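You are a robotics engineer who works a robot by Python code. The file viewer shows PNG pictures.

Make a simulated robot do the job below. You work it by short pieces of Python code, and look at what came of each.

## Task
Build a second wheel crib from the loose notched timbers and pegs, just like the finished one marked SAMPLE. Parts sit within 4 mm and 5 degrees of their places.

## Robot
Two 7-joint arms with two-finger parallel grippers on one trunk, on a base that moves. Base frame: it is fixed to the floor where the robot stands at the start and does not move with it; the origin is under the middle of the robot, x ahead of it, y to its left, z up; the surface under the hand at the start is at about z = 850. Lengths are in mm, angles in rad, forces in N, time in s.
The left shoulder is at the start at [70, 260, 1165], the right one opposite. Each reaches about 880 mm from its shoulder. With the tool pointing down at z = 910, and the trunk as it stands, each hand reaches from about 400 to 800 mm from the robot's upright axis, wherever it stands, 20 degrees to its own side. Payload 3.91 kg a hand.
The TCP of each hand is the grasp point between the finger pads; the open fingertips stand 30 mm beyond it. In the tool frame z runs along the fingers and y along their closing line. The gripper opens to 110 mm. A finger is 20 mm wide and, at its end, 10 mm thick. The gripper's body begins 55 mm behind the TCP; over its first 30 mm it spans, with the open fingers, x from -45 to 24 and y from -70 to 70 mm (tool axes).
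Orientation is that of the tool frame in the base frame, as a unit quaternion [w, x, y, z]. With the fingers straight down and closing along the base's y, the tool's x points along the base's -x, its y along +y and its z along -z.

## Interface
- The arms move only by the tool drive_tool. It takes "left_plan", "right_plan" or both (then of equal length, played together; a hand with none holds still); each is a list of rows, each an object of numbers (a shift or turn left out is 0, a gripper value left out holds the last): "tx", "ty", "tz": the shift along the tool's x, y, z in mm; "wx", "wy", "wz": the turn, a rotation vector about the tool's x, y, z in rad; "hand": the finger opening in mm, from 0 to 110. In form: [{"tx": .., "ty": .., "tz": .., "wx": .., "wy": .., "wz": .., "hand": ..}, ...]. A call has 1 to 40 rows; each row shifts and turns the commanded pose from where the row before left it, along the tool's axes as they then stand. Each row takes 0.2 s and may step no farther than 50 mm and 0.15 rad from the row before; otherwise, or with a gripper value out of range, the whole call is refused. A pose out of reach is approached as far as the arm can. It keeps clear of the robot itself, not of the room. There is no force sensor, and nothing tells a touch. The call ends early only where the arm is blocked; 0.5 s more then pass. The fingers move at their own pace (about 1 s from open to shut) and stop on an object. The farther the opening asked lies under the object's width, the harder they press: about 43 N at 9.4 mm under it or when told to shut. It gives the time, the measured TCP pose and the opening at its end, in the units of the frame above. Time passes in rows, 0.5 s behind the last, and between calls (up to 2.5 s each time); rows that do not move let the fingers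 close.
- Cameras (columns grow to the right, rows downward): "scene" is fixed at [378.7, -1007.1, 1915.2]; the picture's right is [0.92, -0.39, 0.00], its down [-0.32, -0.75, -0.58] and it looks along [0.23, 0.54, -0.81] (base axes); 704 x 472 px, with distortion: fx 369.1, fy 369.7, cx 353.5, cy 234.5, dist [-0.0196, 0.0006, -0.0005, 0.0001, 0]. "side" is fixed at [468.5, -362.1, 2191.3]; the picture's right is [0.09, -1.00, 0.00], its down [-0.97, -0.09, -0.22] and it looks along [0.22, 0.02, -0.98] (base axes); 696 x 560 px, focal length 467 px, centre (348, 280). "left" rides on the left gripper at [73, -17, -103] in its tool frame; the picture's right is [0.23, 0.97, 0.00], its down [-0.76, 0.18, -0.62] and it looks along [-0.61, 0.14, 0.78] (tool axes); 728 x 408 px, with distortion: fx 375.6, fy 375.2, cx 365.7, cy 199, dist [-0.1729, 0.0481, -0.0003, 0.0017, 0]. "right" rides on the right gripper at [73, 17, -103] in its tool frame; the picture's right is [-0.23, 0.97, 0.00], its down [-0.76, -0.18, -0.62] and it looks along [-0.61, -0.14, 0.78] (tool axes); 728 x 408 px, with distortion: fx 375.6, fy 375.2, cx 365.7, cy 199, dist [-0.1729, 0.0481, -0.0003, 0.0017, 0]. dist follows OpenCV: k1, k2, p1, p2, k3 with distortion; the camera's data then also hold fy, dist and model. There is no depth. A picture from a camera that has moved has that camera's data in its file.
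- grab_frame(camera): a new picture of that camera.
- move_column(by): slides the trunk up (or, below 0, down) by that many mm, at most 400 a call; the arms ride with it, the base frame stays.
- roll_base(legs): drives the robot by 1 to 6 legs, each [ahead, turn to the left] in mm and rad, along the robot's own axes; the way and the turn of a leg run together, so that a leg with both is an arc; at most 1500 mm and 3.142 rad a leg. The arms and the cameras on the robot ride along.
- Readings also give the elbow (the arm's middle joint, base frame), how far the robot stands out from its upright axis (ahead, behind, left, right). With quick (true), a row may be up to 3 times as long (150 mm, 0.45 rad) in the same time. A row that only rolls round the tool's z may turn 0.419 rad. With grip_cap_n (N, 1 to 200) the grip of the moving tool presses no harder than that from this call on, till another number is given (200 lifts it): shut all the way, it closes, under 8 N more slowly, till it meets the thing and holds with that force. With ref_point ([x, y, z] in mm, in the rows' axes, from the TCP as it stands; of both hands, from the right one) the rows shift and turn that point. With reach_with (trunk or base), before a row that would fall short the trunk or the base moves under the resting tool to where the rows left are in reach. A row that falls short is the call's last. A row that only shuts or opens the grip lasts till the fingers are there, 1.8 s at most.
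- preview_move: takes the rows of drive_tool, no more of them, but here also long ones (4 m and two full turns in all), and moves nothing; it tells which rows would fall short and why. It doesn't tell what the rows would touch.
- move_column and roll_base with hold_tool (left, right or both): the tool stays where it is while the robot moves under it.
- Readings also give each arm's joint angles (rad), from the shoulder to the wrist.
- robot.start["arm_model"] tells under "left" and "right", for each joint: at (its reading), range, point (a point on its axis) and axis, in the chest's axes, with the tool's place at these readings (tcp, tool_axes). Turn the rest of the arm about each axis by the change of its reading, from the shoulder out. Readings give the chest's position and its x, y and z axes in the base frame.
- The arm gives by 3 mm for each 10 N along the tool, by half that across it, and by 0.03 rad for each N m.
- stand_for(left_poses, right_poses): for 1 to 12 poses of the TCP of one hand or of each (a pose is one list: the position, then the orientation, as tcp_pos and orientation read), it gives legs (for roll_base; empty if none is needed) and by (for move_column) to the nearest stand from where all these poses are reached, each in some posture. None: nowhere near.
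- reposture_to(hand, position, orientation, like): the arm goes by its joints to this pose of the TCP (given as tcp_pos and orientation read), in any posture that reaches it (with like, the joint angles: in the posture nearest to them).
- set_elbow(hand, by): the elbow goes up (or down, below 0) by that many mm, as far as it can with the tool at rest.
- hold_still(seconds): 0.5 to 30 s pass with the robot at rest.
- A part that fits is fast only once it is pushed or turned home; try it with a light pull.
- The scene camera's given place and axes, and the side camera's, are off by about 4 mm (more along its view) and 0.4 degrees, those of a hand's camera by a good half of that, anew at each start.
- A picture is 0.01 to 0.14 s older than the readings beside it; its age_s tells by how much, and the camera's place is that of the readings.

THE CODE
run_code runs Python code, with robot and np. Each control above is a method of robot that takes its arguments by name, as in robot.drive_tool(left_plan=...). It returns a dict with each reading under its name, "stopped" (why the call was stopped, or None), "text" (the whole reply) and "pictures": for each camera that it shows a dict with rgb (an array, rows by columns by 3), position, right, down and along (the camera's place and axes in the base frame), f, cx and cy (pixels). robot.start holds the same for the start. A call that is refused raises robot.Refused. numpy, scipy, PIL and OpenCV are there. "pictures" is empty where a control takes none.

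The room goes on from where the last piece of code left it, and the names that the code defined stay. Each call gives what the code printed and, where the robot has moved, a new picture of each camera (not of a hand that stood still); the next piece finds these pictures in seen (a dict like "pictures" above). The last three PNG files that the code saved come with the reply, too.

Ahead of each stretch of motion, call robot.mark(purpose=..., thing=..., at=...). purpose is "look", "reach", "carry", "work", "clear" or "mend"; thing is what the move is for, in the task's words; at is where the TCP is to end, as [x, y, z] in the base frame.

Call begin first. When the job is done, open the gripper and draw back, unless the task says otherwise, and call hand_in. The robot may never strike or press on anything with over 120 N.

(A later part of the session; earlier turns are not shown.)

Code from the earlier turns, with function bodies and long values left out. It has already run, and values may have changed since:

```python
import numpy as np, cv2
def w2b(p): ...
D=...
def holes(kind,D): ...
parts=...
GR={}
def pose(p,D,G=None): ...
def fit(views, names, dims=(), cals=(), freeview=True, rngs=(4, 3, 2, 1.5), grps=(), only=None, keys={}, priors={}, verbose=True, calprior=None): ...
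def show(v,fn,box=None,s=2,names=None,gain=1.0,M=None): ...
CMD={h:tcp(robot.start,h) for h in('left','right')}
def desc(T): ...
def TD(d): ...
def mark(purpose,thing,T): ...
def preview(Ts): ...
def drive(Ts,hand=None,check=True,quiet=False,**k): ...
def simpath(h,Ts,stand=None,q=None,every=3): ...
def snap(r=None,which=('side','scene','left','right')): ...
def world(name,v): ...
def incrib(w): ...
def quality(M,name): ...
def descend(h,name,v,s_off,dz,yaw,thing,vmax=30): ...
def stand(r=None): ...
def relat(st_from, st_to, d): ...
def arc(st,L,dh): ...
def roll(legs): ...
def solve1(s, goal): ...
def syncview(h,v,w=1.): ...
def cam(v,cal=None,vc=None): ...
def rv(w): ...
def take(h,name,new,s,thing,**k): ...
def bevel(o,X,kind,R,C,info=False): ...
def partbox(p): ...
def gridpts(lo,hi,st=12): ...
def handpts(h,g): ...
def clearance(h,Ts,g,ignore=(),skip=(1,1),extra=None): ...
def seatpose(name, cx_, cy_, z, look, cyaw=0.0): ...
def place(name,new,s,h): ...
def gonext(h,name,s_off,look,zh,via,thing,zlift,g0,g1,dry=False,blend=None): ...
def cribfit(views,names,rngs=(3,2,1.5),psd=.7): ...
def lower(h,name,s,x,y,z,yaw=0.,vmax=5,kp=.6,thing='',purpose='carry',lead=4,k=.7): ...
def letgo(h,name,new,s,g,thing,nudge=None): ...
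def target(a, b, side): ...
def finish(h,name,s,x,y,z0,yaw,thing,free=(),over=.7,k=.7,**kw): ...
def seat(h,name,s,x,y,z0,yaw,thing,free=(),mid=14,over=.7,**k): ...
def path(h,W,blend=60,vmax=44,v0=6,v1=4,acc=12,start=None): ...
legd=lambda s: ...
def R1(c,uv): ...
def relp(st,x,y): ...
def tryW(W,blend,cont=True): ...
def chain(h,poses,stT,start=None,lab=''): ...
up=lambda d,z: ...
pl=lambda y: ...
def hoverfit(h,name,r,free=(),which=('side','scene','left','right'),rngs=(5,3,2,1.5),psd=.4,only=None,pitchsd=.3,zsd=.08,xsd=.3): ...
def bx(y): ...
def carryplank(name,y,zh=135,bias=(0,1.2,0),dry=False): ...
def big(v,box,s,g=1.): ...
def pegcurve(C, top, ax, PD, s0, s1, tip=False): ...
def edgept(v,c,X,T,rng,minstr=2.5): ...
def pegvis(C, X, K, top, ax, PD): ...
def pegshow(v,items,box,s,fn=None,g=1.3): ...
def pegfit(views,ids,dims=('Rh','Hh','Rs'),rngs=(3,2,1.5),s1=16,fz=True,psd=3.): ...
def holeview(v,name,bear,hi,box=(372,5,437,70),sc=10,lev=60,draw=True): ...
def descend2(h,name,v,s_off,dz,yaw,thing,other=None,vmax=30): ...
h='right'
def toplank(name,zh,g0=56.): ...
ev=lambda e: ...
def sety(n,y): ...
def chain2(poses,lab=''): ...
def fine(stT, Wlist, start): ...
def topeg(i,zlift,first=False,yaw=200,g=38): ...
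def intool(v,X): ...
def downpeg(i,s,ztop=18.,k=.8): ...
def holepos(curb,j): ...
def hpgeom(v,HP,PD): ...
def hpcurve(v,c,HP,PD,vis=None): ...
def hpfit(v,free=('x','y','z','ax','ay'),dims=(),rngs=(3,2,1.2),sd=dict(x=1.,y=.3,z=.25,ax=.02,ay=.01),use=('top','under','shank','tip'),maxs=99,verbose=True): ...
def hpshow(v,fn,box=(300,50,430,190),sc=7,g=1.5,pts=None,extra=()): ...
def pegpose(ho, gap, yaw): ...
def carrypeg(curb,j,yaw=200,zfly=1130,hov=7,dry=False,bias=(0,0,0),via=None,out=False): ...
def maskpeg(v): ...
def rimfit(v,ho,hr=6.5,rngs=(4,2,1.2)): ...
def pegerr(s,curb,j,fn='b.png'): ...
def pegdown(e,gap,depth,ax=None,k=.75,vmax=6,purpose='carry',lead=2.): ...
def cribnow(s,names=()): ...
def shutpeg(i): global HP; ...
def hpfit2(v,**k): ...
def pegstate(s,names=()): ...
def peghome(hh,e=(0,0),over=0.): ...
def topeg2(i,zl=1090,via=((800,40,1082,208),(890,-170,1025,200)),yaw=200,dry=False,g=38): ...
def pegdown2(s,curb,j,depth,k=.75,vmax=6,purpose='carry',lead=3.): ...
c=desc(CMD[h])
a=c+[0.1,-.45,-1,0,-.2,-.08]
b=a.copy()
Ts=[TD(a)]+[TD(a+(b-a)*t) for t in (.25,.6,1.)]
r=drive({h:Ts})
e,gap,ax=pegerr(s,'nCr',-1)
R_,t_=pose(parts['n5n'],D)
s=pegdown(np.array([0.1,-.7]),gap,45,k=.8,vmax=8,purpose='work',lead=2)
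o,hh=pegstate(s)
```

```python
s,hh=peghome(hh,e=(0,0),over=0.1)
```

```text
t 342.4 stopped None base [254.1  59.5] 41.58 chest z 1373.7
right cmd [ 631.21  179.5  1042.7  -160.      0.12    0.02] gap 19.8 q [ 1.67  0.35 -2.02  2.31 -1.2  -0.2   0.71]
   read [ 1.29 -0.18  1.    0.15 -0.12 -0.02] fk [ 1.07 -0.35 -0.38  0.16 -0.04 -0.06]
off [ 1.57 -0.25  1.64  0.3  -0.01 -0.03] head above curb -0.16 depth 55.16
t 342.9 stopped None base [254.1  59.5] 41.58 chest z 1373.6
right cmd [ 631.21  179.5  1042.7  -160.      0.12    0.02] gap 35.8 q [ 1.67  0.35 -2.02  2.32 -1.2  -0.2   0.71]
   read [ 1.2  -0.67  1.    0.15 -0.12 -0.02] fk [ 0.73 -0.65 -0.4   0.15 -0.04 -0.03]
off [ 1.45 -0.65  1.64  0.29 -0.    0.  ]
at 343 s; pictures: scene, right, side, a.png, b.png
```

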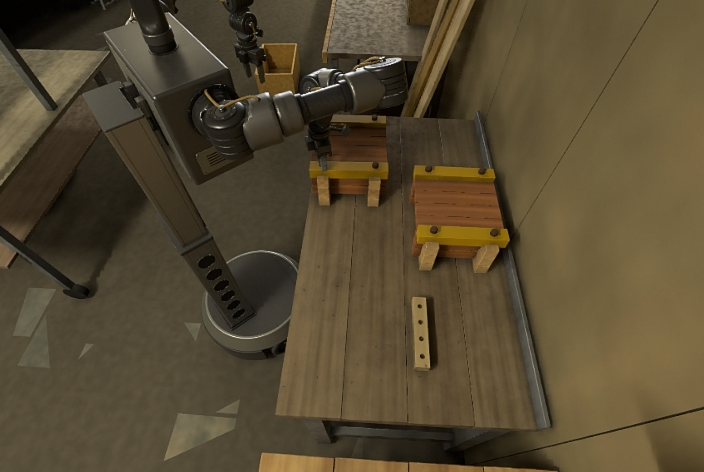

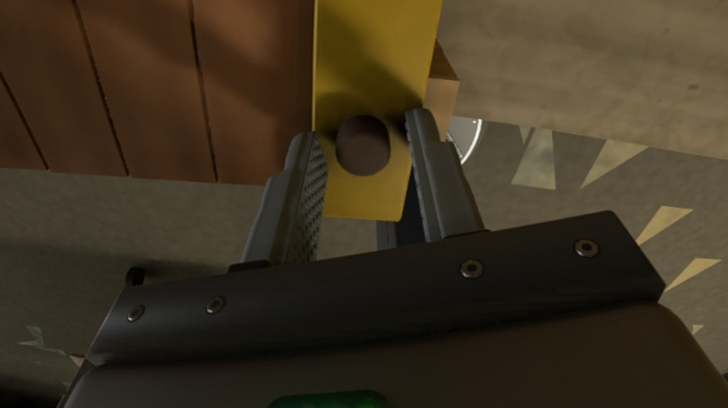

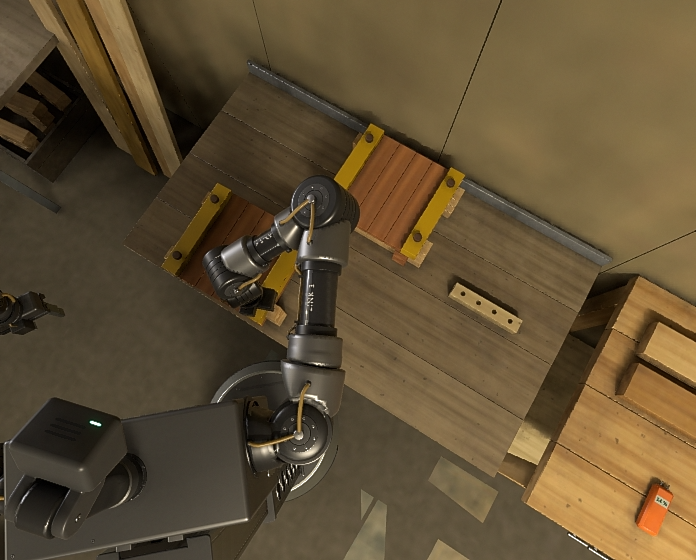

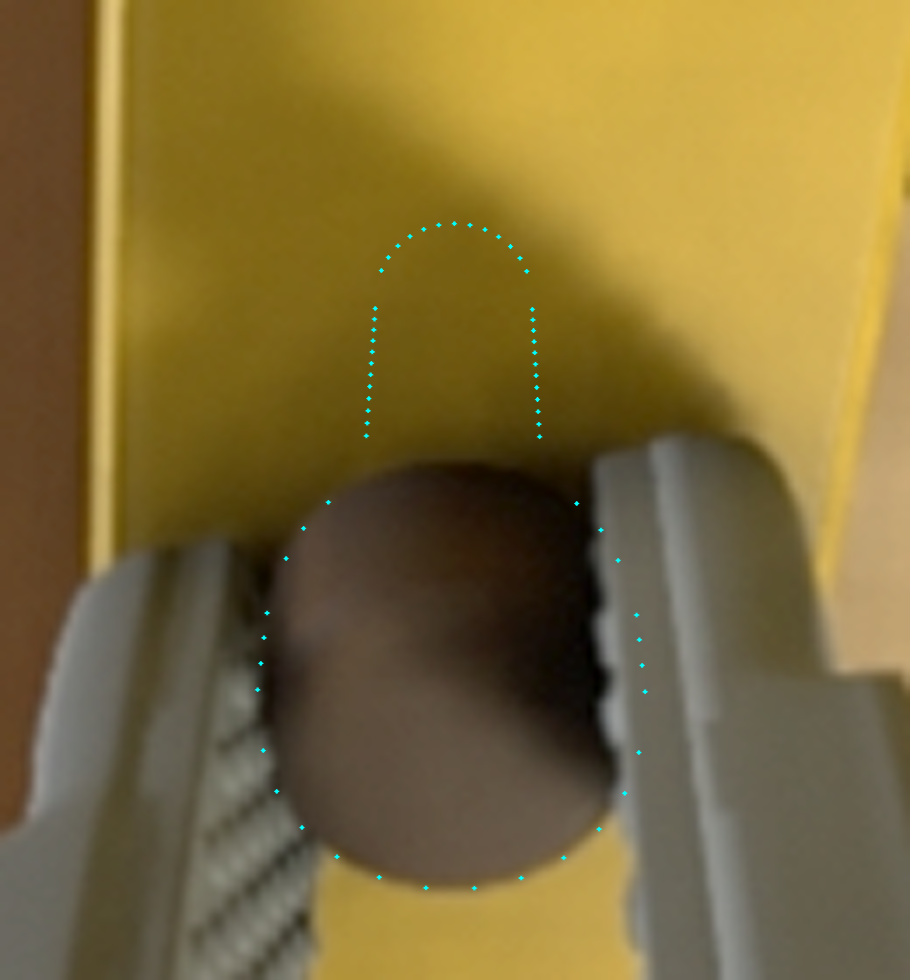

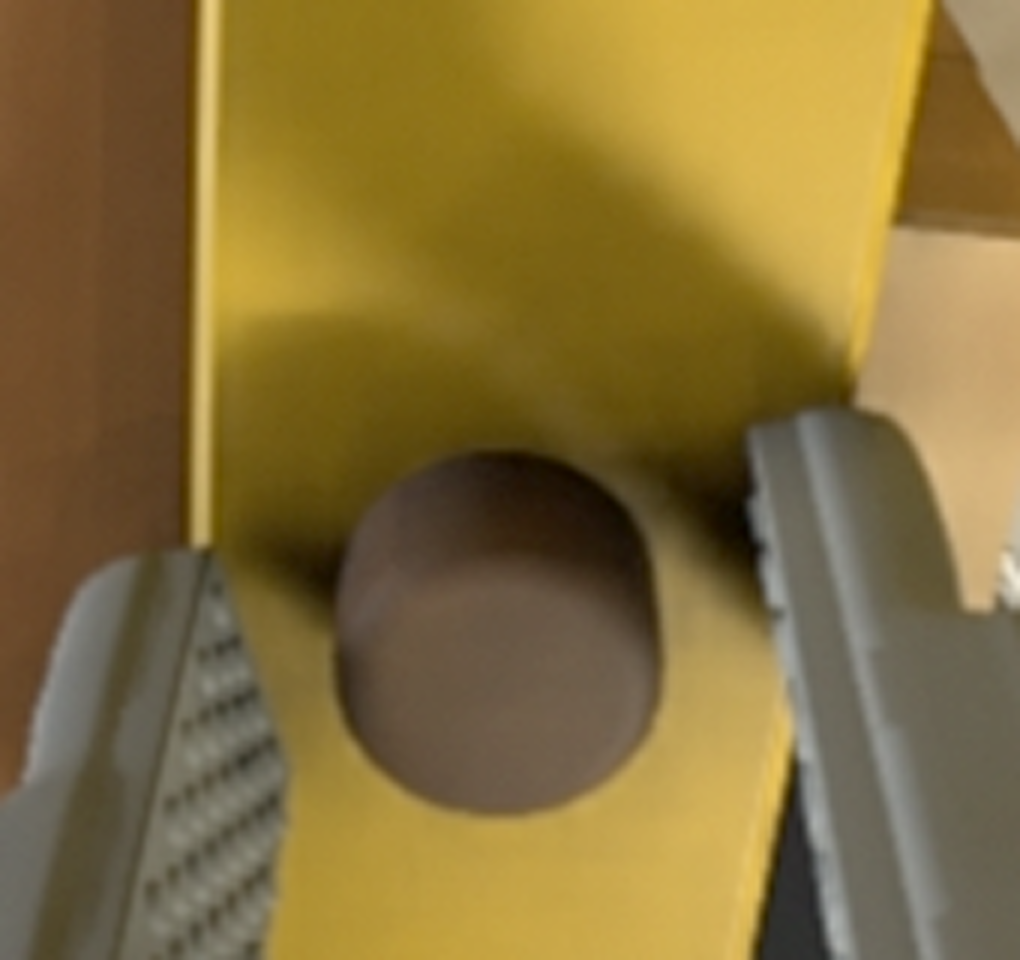

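```python
c=desc(CMD[h])
W=[[c[0],c[1],1096,c[3]],[730,40,1098,c[3]],[790,-130,1095,c[3]]]
Ts=path(h,W,blend=[(24,60),90],vmax=45);print(len(Ts),[desc(T)[:3].round().tolist() for T in Ts[:4]])
clearance(h,Ts,60);pr=preview({h:Ts});simpath(h,Ts)
if pr['text'].startswith('every'):
    mark('clear','peg',Ts[-1]);r=drive({h:Ts},hand={h:{3:70}})
    s=snap(r,(h,'side','scene'));M=fit(list(s.values()),[],rngs=(5,3,2,1.5))
```

```text
12 [[631.0, 179.0, 1054.0], [632.0, 179.0, 1077.0], [648.0, 156.0, 1094.0], [672.0, 122.0, 1097.0]]
clear nCr:11 nCr:34 nCr:51 nCr:54 nCr:63 nCr:89 nCr:123 nCr:160 sCr:161 sCr:154 sCr:154 sCr:154
right hand would fall short: row 11, 12 (row 11: joint 3, 5 at its end (1 is at the shoulder); short by 9.0 mm and 0.0 rad; another posture of the arm reaches the last pose; with reach_with the robot looks for a place from which the rows are in reach)
0 [ 1.72  0.34 -2.03  2.33 -1.17 -0.17  0.73] 0.0 [ 631.21  179.5  1054.16 -160.  ]
3 [ 1.86  0.56 -2.06  2.48 -1.17 -0.09  0.63] 0.0 [ 672.27  121.52 1096.83 -160.  ]
5 [ 2.14  0.72 -2.54  2.48 -0.89 -0.13  0.31] 5.1 [ 718.97   47.88 1097.4  -160.  ]
6 [ 2.17  0.91 -2.54  2.48 -1.   -0.12  0.16] 5.5 [ 738.37    8.8  1097.21 -160.  ]
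7 [ 2.22  1.11 -2.54  2.48 -1.13 -0.1   0.01] 1.6 [ 755.07  -31.51 1096.72 -160.  ]
9 [ 2.33  1.47 -2.46  2.43 -1.44 -0.05 -0.28] 0.1 [ 779.91 -101.4  1095.5  -160.  ]
10 [ 2.39  1.49 -2.54  2.38 -1.44 -0.06 -0.34] 15.6 [ 786.83 -121.02 1095.16 -160.  ]
11 [ 2.38  1.5  -2.54  2.36 -1.44 -0.07 -0.37] 23.6 [ 790. -130. 1095. -160.]
at 343 s; pictures: scene, side
```

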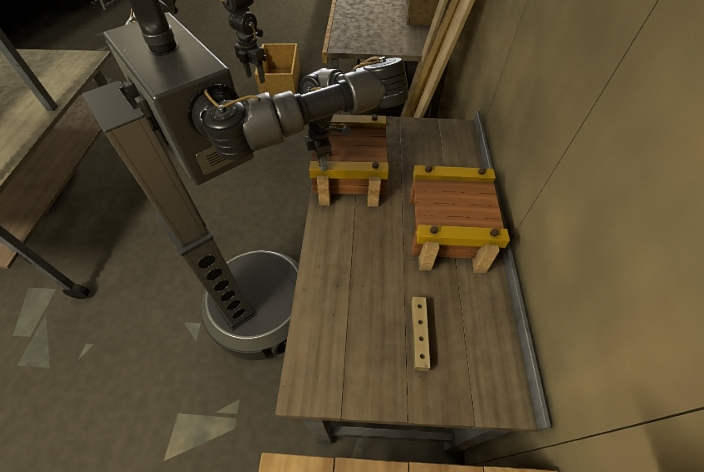

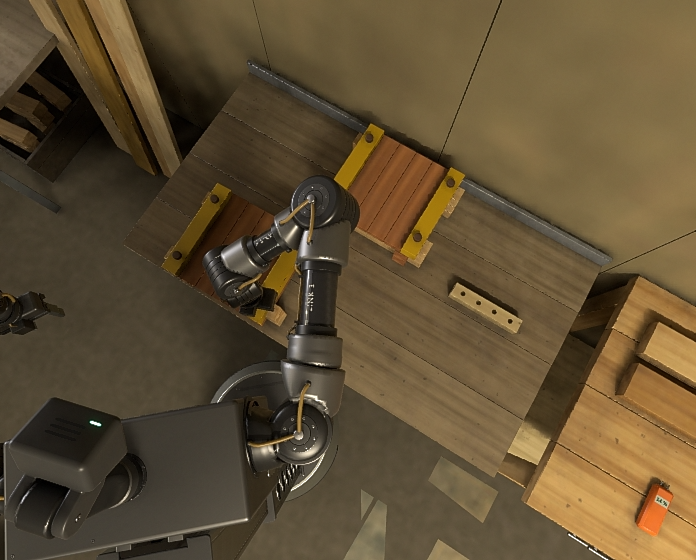

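```python
c=desc(CMD[h])
W=[[c[0],c[1],1094,c[3]],[800,35,1088,c[3]],[880,-200,1045,c[3]]]
Ts=path(h,W,blend=[(24,60),110],vmax=45);print(len(Ts),[desc(T)[:3].round().tolist() for T in Ts[:4]])
clearance(h,Ts,70);pr=preview({h:Ts});simpath(h,Ts)
if pr['text'].startswith('every'):
    mark('clear','peg',Ts[-1]);r=drive({h:Ts},hand={h:{3:70}})
    s=snap(r,(h,'side','scene'));M=fit(list(s.values()),[],rngs=(5,3,2,1.5))
```

```text
15 [[631.0, 179.0, 1054.0], [632.0, 179.0, 1076.0], [653.0, 161.0, 1091.0], [684.0, 134.0, 1092.0]]
clear nCr:13 nCr:33 nCr:48 nCr:49 nCr:48 nCr:59 nCr:83 n5f:108 sCr:106 sCr:90 sCr:87 sCr:90 sCr:88 sCr:90 sCr:91
every row is in reach
0 [ 1.72  0.34 -2.03  2.33 -1.17 -0.17  0.73] 0.0 [ 631.21  179.5  1053.78 -160.  ]
3 [ 1.85  0.57 -2.05  2.4  -1.18 -0.08  0.56] 0.0 [ 684.11  134.22 1092.12 -160.  ]
6 [ 1.85  0.99 -2.06  2.32 -1.28 -0.06  0.08] 0.0 [ 775.05   44.91 1086.13 -160.  ]
9 [ 1.77  1.36 -1.97  2.17 -1.38 -0.08 -0.41] 0.0 [ 834.52  -66.46 1069.43 -160.  ]
12 [ 1.48  1.6  -1.7   1.96 -1.36 -0.08 -0.85] 0.0 [ 870.75 -172.82 1049.97 -160.  ]
14 [ 1.27  1.64 -1.53  1.89 -1.31 -0.06 -0.96] 0.0 [ 880. -200. 1045. -160.]
t 346.3 stopped None base [254.2  59.4] 41.58 chest z 1379.9
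right cmd [ 880. -200. 1045. -160.    0.    0.] gap 69.8 q [ 1.82  1.65 -2.05  1.88 -1.35 -0.09 -0.98]
   read [ 0.65 -0.1   0.6   0.38 -0.01  0.11] fk [2.   0.09 0.23 0.37 0.07 0.13]
v 460: 0.77(0.20) -0.70(0.39) 0.70(0.18) -0.48(0.74) -0.14(0.99) -0.95(0.44)
resid [(460, 'right', 81, 0.22), (461, 'side', 542, 0.26), (462, 'scene', 466, 0.26)]
at 346 s; pictures: scene, right, side
```

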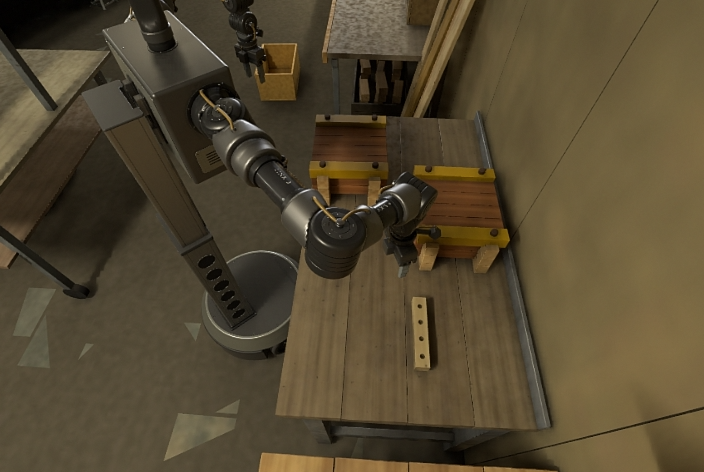

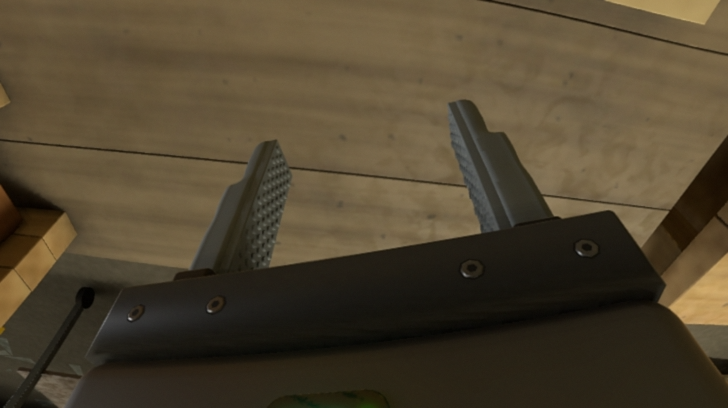

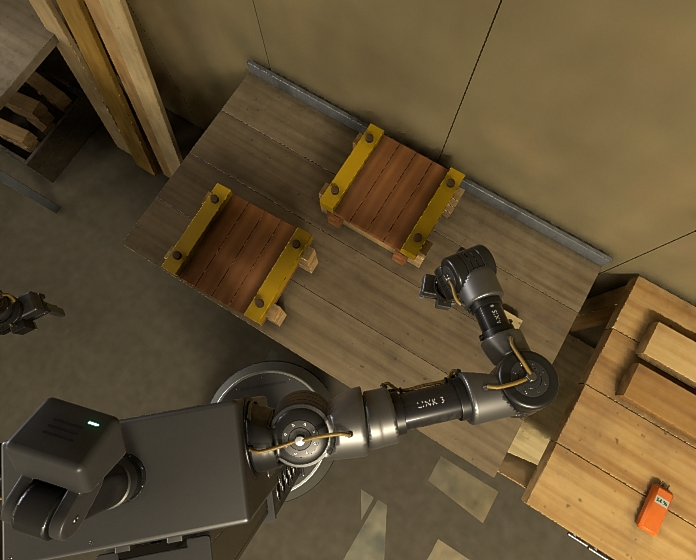

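```python
print(list(parts.keys()))
print(GR)
for n,p in parts.items(): print(n,{k:(round(float(x),2) if isinstance(x,(float,np.floating)) else x) for k,x in p.items()})
def avg(camn,n=6):
    return np.mean([robot.grab_frame(camera=camn)['pictures'][camn]['rgb'].astype(float) for _ in range(n)],0)
A=avg('side');B=avg('scene')
from PIL import Image
def crop(I,box,sc,g=1.3):
    x0,y0,x1,y1=box;im=cv2.resize(I[y0:y1,x0:x1].astype(np.float32),None,fx=sc,fy=sc,interpolation=cv2.INTER_CUBIC);return np.clip(im*g,0,255).astype(np.uint8)
Image.fromarray(crop(A,(150,110,480,340),4)).save('a.png')
Image.fromarray(crop(B,(295,100,525,285),5)).save('b.png')
S0=robot.start['pictures']
Image.fromarray(np.hstack([S0['side']['rgb'],A.astype(np.uint8)])).save('c.png')
```

```text
['SA', 'SB', 'B1', 'B2', 'P1b', 'P1t', 'P2b', 'P2t', 'Y1', 'Y2', 'R1b', 'R1t', 'R2b', 'R2t', 'Lb', 'Lt', 'K', 's1n', 's3n', 's5n', 's1f', 's3f', 's5f', 's2r', 's4r', 'sCr', 's2l', 's4l', 'sCl', 'sP0', 'sP1', 'sP2', 'sP3', 'SB2', 'SBh', 'SBw', 'SBp', 'B2h', 'H1', 'n1n', 'n3n', 'n5n', 'n1f', 'n3f', 'n5f', 'n2r', 'n4r', 'nCr', 'n2l', 'n4l', 'nCl', 'nP0', 'nP1', 'nP2', 'nP3', 'H2', 'H3', 'H4', 'H5', 'H6', 'Y2h', 'B1h', 'P1th', 'P1bh', 'P2th', 'P2bh', 'Y1h']
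{'S': {'x': np.float64(1084.1477855238952), 'y': np.float64(49.467454445976585), 'yaw': np.float64(-0.08948701442072626)}, 'N': {'x': np.float64(718.7512656742729), 'y': np.float64(309.3276963571117), 'yaw': np.float64(1.7092188297484796)}}
SA {'kind': 'sill', 'x': 629.08, 'y': 306.79, 'yaw': 91.74, 'z': '0'}
SB {'kind': 'sill', 'x': 832.16, 'y': -540.76, 'yaw': -0.36, 'z': '0'}
B1 {'kind': 'bearer', 'x': 621.12, 'y': -263.12, 'yaw': 91.35, 'z': '0'}
B2 {'kind': 'bearer', 'x': 983.27, 'y': -473.59, 'yaw': -2.32, 'z': '0'}
P1b {'kind': 'plank', 'x': 736.44, 'y': -364.45, 'yaw': 91.23, 'z': '0'}
P1t {'kind': 'plank', 'x': 736.46, 'y': -364.06, 'yaw': 91.24, 'z': 'Hp'}
P2b {'kind': 'plank', 'x': 855.95, 'y': -281.23, 'yaw': 102.04, 'z': '0'}
P2t {'kind': 'plank', 'x': 855.69, 'y': -281.27, 'yaw': 101.82, 'z': 'Hp'}
Y1 {'kind': 'curb', 'x': 723.07, 'y': -49.74, 'yaw': 94.62, 'z': '0'}
Y2 {'kind': 'curb', 'x': 1209.58, 'y': 426.59, 'yaw': 90.02, 'z': '0'}
R1b {'kind': 'red', 'x': 971.14, 'y': 443.84, 'yaw': 102.11, 'z': '0'}
R1t {'kind': 'red', 'x': 971.05, 'y': 443.61, 'yaw': 102.29, 'z': 'H'}
R2b {'kind': 'red', 'x': 1133.42, 'y': 432.04, 'yaw': 90.04, 'z': '0'}
R2t {'kind': 'red', 'x': 1133.95, 'y': 432.27, 'yaw': 89.98, 'z': 'H'}
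Lb {'kind': 'light', 'x': 1036.13, 'y': 635.46, 'yaw': 1.09, 'z': '0'}
Lt {'kind': 'light', 'x': 1037.29, 'y': 635.41, 'yaw': 1.07, 'z': 'H'}
K {'kind': 'rack', 'x': 962.78, 'y': -341.05, 'yaw': 89.84, 'z': '0'}
s1n {'kind': 'sill', 'x': '-1*sr', 'y': 0, 'yaw': 90.0, 'z': '0', 'grp': 'S'}
s3n {'kind': 'light', 'x': '-1*sr', 'y': 0, 'yaw': 90.0, 'z': '2*(H-2*nd)', 'grp': 'S'}
s5n {'kind': 'bearer', 'x': '-1*sr', 'y': 0, 'yaw': 90.0, 'z': '4*(H-2*nd)', 'grp': 'S'}
s1f {'kind': 'sill', 'x': '1*sr', 'y': 0, 'yaw': 90.0, 'z': '0', 'grp': 'S'}
s3f {'kind': 'light', 'x': '1*sr', 'y': 0, 'yaw': 90.0, 'z': '2*(H-2*nd)', 'grp': 'S'}
s5f {'kind': 'bearer', 'x': '1*sr', 'y': 0, 'yaw': 90.0, 'z': '4*(H-2*nd)', 'grp': 'S'}
s2r {'kind': 'red', 'x': 0, 'y': '-1*sl', 'yaw': 0.0, 'z': 'H-2*nd', 'grp': 'S'}
s4r {'kind': 'red', 'x': 0, 'y': '-1*sl', 'yaw': 0.0, 'z': '3*(H-2*nd)', 'grp': 'S'}
sCr {'kind': 'curb', 'x': 0, 'y': '-1*hs', 'yaw': 0.0, 'z': '4*(H-2*nd)+H-rd-cd', 'grp': 'S', 'pegged': True}
s2l {'kind': 'red', 'x': 0, 'y': '1*sl', 'yaw': 0.0, 'z': 'H-2*nd', 'grp': 'S'}
s4l {'kind': 'red', 'x': 0, 'y': '1*sl', 'yaw': 0.0, 'z': '3*(H-2*nd)', 'grp': 'S'}
sCl {'kind': 'curb', 'x': 0, 'y': '1*hs', 'yaw': 0.0, 'z': '4*(H-2*nd)+H-rd-cd', 'grp': 'S', 'pegged': True}
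sP0 {'kind': 'plank', 'x': 0, 'y': '-1.5*pp', 'yaw': 0.0, 'z': '4*(H-2*nd)+H-rd-pd', 'grp': 'S'}
sP1 {'kind': 'plank', 'x': 0, 'y': '-0.5*pp', 'yaw': 0.0, 'z': '4*(H-2*nd)+H-rd-pd', 'grp': 'S'}
sP2 {'kind': 'plank', 'x': 0, 'y': '0.5*pp', 'yaw': 0.0, 'z': '4*(H-2*nd)+H-rd-pd', 'grp': 'S'}
sP3 {'kind': 'plank', 'x': 0, 'y': '1.5*pp', 'yaw': 0.0, 'z': '4*(H-2*nd)+H-rd-pd', 'grp': 'S'}
SB2 {'kind': 'sill', 'x': 782.44, 'y': -548.7, 'yaw': 0.13, 'z': '0'}
SBh {'kind': 'sill', 'hand': 'right', 'x': -0.63, 'y': 0.03, 'z': -39.35, 'yaw': 0.05, 'pitch': -0.25, 'roll': 0.0}
SBw {'kind': 'sill', 'x': 809.41, 'y': 312.28, 'z': 0.0, 'dz': 8.19, 'yaw': 91.9, 'pitch': -0.29}
SBp {'kind': 'sill', 'x': 808.89, 'y': 311.88, 'z': '0', 'yaw': 91.76}
B2h {'kind': 'bearer', 'hand': 'right', 'x': -14.94, 'y': 0.05, 'z': -38.04, 'yaw': -0.03, 'pitch': -0.07, 'roll': 0.0}
H1 {'kind': 'red', 'hand': 'left', 'x': 29.21, 'y': 0.07, 'z': -40.99, 'yaw': 0.03, 'pitch': -0.13, 'roll': 0.0}
n1n {'kind': 'sill', 'x': '-1*sr', 'y': 0, 'yaw': 90.0, 'z': '0', 'grp': 'N'}
n3n {'kind': 'light', 'x': '-1*sr', 'y': 0, 'yaw': 90.12, 'z': '2*(H-2*nd)', 'grp': 'N', 'dx': -0.15, 'dy': -0.27}
n5n {'kind': 'bearer', 'x': '-1*sr', 'y': 0, 'yaw': 90.06, 'z': '4*(H-2*nd)', 'grp': 'N', 'dx': 0.03, 'dy': 0.42}
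n1f {'kind': 'sill', 'x': '1*sr', 'y': 0, 'yaw': 90.0, 'z': '0', 'grp': 'N'}
n3f {'kind': 'light', 'x': '1*sr', 'y': 0, 'yaw': 90.02, 'z': '2*(H-2*nd)', 'grp': 'N', 'dx': 0.23, 'dy': 0.34}
n5f {'kind': 'bearer', 'x': '1*sr', 'y': 0, 'yaw': 89.93, 'z': '4*(H-2*nd)', 'grp': 'N', 'dx': 0.29, 'dy': 0.17}
n2r {'kind': 'red', 'x': 0, 'y': '-1*sl', 'yaw': 0.04, 'z': 'H-2*nd', 'grp': 'N', 'dx': 0.5, 'dy': 0.05}
n4r {'kind': 'red', 'x': 0, 'y': '-1*sl', 'yaw': 0.35, 'z': '3*(H-2*nd)', 'grp': 'N', 'dx': 0.23, 'dy': -0.1}
nCr {'kind': 'curb', 'x': 0, 'y': '-1*hs', 'yaw': 0.14, 'z': '4*(H-2*nd)+H-rd-cd', 'grp': 'N', 'dx': 0.8, 'dy': 0.24}
n2l {'kind': 'red', 'x': 0, 'y': '1*sl', 'yaw': 0.02, 'z': 'H-2*nd', 'grp': 'N', 'dx': 0.29, 'dy': -0.0}
n4l {'kind': 'red', 'x': 0, 'y': '1*sl', 'yaw': 0.34, 'z': '3*(H-2*nd)', 'grp': 'N', 'dx': -0.07, 'dy': 0.46}
nCl {'kind': 'curb', 'x': 0, 'y': '1*hs', 'yaw': -0.02, 'z': '4*(H-2*nd)+H-rd-cd', 'grp': 'N', 'dx': 1.17, 'dy': 0.43}
nP0 {'kind': 'plank', 'x': 0, 'y': '-1.5*pp', 'yaw': 0.11, 'z': '4*(H-2*nd)+H-rd-pd', 'grp': 'N', 'dx': 0.31, 'dy': 1.32}
nP1 {'kind': 'plank', 'x': 0, 'y': '-0.5*pp', 'yaw': 0.13, 'z': '4*(H-2*nd)+H-rd-pd', 'grp': 'N', 'dx': 0.01, 'dy': -0.02, 'dz': 0.0}
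nP2 {'kind': 'plank', 'x': 0, 'y': '0.5*pp', 'yaw': 0.24, 'z': '4*(H-2*nd)+H-rd-pd', 'grp': 'N', 'dx': -0.16, 'dy': -0.87, 'dz': 0.0}
nP3 {'kind': 'plank', 'x': 0, 'y': '1.5*pp', 'yaw': 0.29, 'z': '4*(H-2*nd)+H-rd-pd', 'grp': 'N', 'dx': 0.69, 'dy': -2.63, 'dz': 0.0}
H2 {'kind': 'red', 'hand': 'left', 'x': 27.82, 'y': 0.14, 'z': -40.32, 'yaw': 0.02, 'pitch': 0.35, 'roll': 0.0}
H3 {'kind': 'light', 'hand': 'left', 'x': 44.38, 'y': 0.23, 'z': -39.15, 'yaw': -0.05, 'pitch': -0.75, 'roll': 0.0}
H4 {'kind': 'light', 'hand': 'left', 'x': 44.66, 'y': 0.26, 'z': -41.23, 'yaw': -0.08, 'pitch': -0.11, 'roll': 0.0}
H5 {'kind': 'red', 'hand': 'left', 'x': 29.25, 'y': 0.23, 'z': -37.98, 'yaw': -0.07, 'pitch': 0.36, 'roll': 0.0}
H6 {'kind': 'red', 'hand': 'left', 'x': 29.98, 'y': 0.2, 'z': -40.51, 'yaw': -0.04, 'pitch': -0.23, 'roll': 0.0}
Y2h {'kind': 'curb', 'hand': 'left', 'x': 42.94, 'y': 0.23, 'z': -53.14, 'yaw': -0.04, 'pitch': -0.32, 'roll': 0.0}
B1h {'kind': 'bearer', 'hand': 'right', 'x': 1.22, 'y': 0.05, 'z': -38.01, 'yaw': 0.0, 'pitch': -0.7, 'roll': 0.0}
P1th {'kind': 'plank', 'hand': 'right', 'x': -0.03, 'y': -0.14, 'z': -35.33, 'yaw': 0.02, 'pitch': 0.09, 'roll': 0.0}
P1bh {'kind': 'plank', 'hand': 'right', 'x': 0.19, 'y': -0.06, 'z': -35.23, 'yaw': 0.03, 'pitch': 0.14, 'roll': 0.0}
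P2th {'kind': 'plank', 'hand': 'right', 'x': -0.52, 'y': -0.1, 'z': -35.35, 'yaw': 0.03, 'pitch': 0.16, 'roll': 0.0}
P2bh {'kind': 'plank', 'hand': 'right', 'x': -1.31, 'y': -0.02, 'z': -34.52, 'yaw': 0.03, 'pitch': 0.12, 'roll': 0.0}
Y1h {'kind': 'curb', 'hand': 'right', 'x': 44.35, 'y': -0.16, 'z': -53.77, 'yaw': 0.08, 'pitch': 0.07, 'roll': 0.0}
at 346 s; pictures: a.png, b.png, c.png
```

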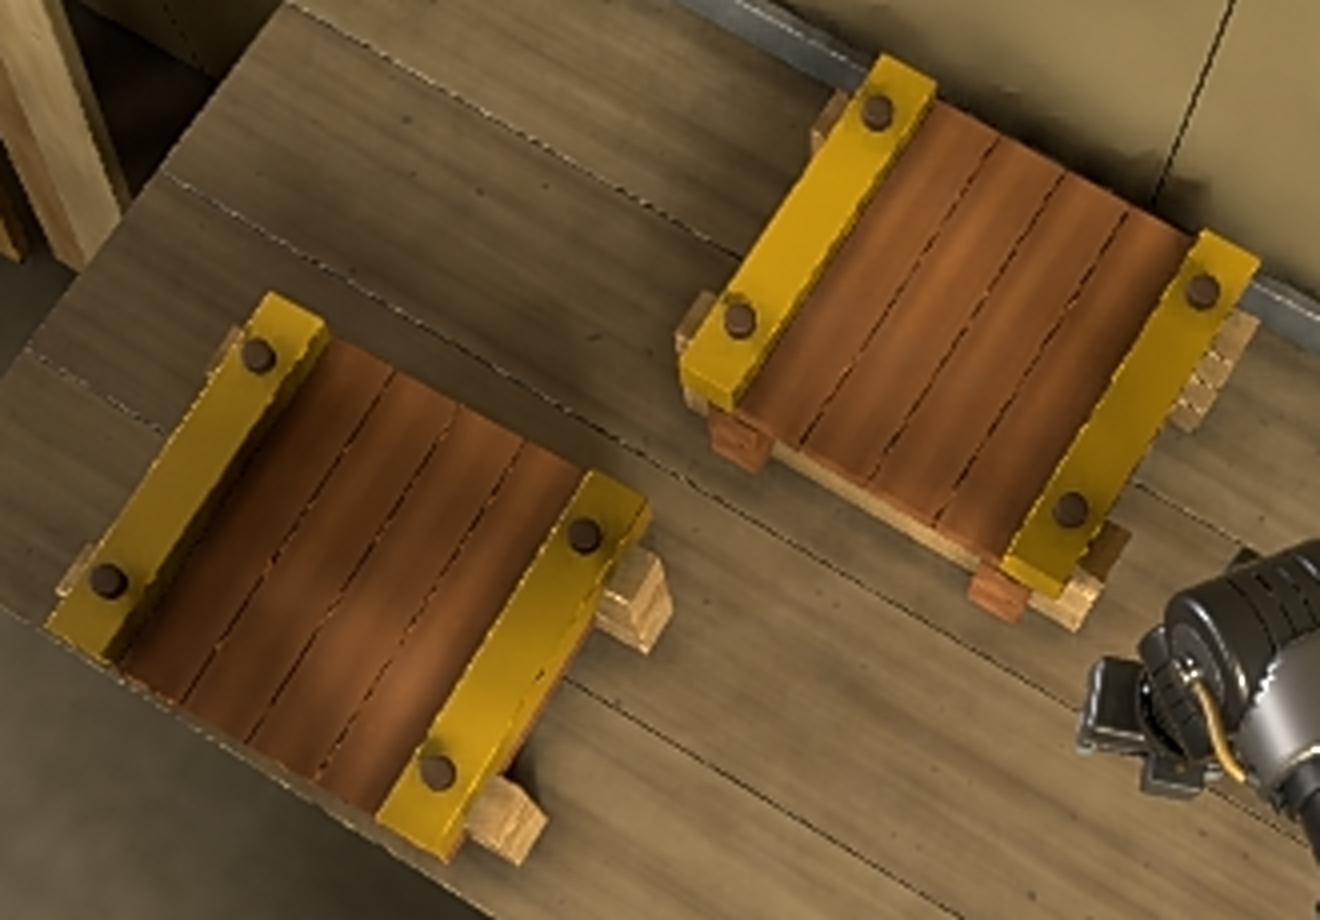

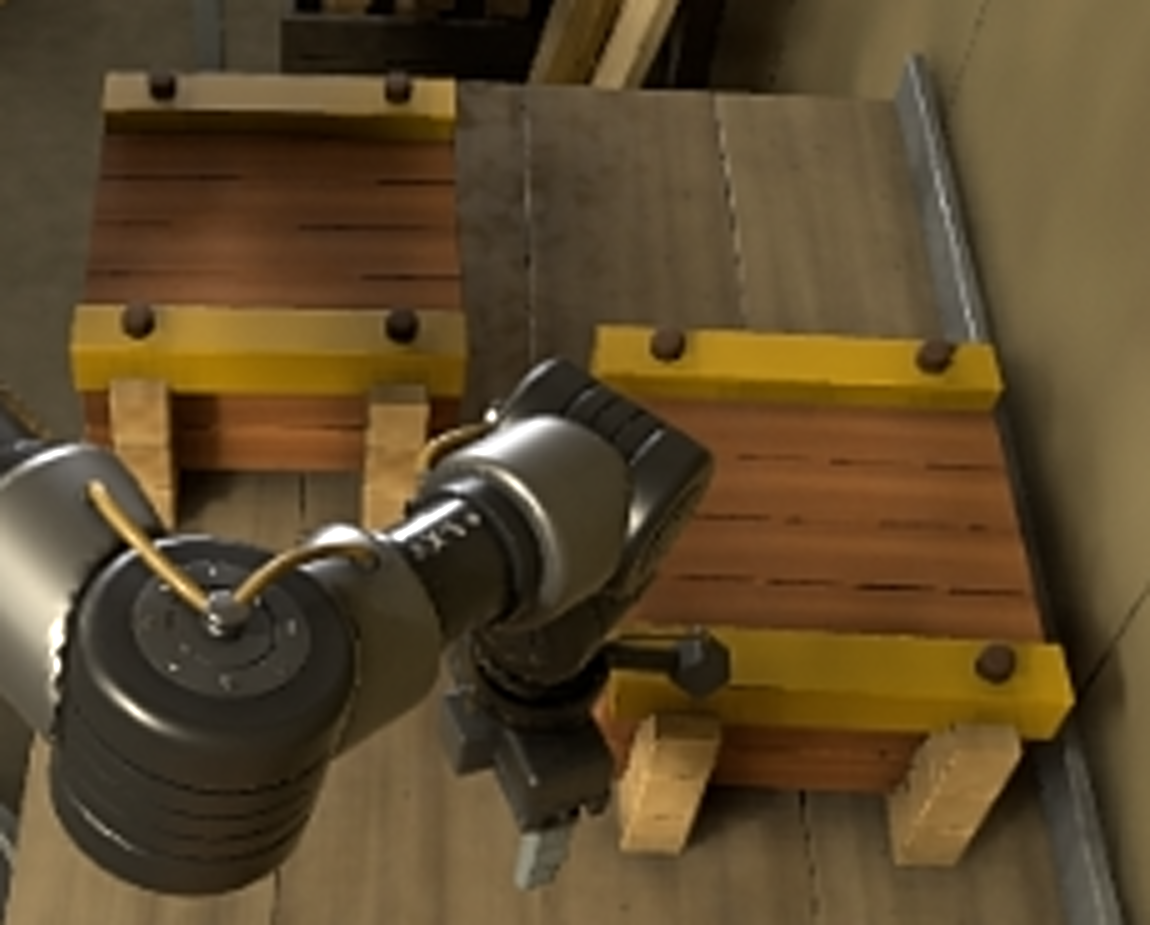

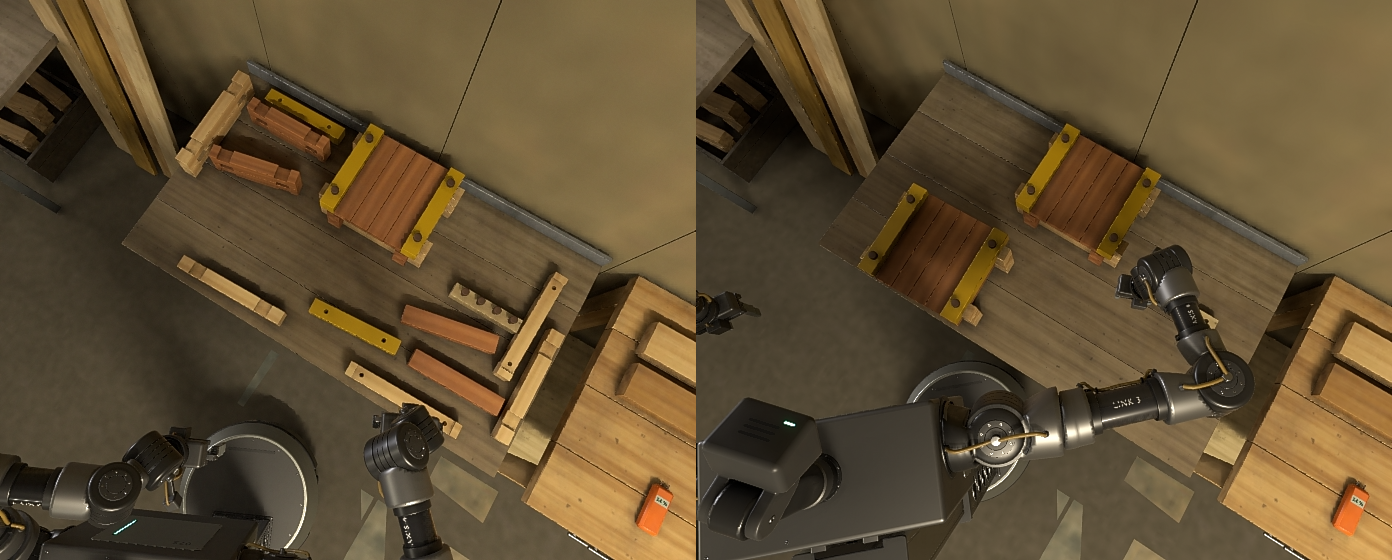

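```python
cands=[k for k,x in globals().items() if isinstance(x,(list,dict)) and len(x)>400]
print(cands,{k:round(float(D[k]),2) for k in ('pp','hs','sr','sl')})
VV=globals()[cands[0]] if cands else None
vs=list(VV.values()) if isinstance(VV,dict) else VV
late=[v for v in vs[418:] if v['name']=='right']
print(len(late))
sel=[vs[i] for i in (418,421,424,442,448,451,394,397,400,373) if vs[i]['name']=='right']+[s['side'],s['scene']]
print([v['name'] for v in sel])
M=cribfit(sel,['nP0','nP1','nP2','nP3','nCr','nCl','n5n','n5f','n4r','n2r','n3n','n3f'])
print('sample',[incrib(world(n,None)) for n in ()])
for n in ['sP0','sP1','sP2','sP3','sCr','sCl','K']: print(n,quality(fit([s['side'],s['scene']],[],rngs=(2,1.5),verbose=False),n))
show(s['side'],'a.png',(150,110,480,340),4)
```

```text
['VIEWS'] {'pp': 53.25, 'hs': 127.6, 'sr': 90.0, 'sl': 110.0}
15
['right', 'right', 'right', 'right', 'right', 'right', 'right', 'right', 'right', 'right', 'side', 'scene']
   nP0 [  0.54 -78.83 124.     0.25] (0.32, 475)
   nP1 [ -0.01 -26.62 124.     0.36] (0.32, 565)
   nP2 [ -0.31  25.8  124.     0.34] (0.23, 342)
   nP3 [  0.42  77.5  124.     0.47] (0.26, 430)
   nCr [   0.99 -127.39  124.      0.04] (0.18, 517)
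   nCl [  0.71 127.96 124.    -0.19] (0.33, 499)
   n5n [-90.08   0.58  92.    -0.01] (0.45, 187)
   n5f [90.11  0.15 92.   -0.05] (0.26, 132)
   n4r [   0.39 -110.78   69.      0.18] (0.32, 13)
   n2r [   0.76 -109.88   23.     -0.01] (0.12, 29)
   n3n [-90.44   0.14  46.     0.08] (0.1, 24)
   n3f [90.07  0.65 46.   -0.03] (0.22, 23)
sample []
sP0 (0.12, 18)
sP1 (0.58, 30)
sP2 (0.52, 27)
sP3 (0.12, 27)
sCr (0.21, 106)
sCl (0.2, 80)
K (0.11, 21)
at 346 s; pictures: a.png
```

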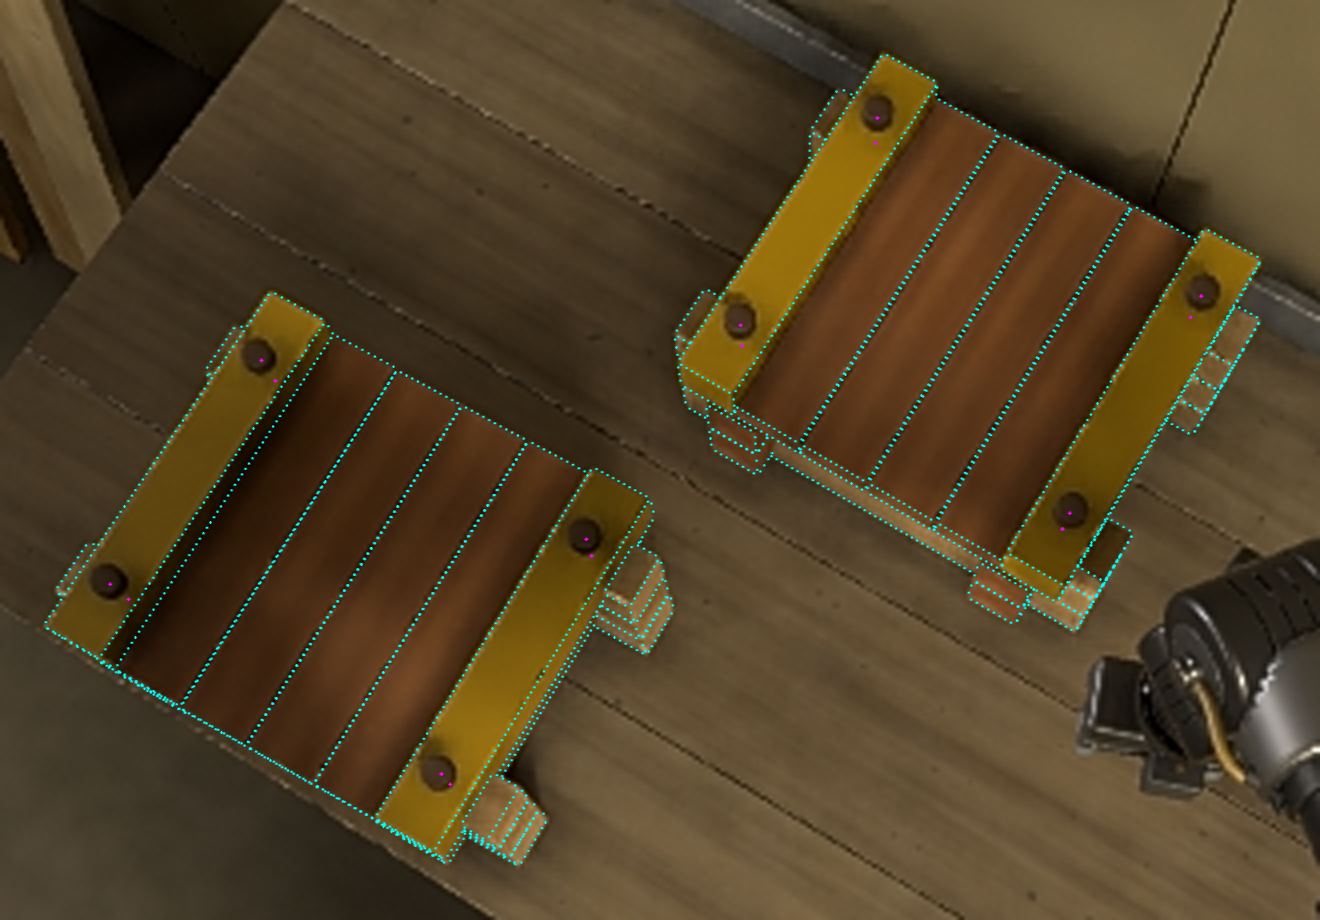

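Request:
hand_in()

```text
Handed in.
```

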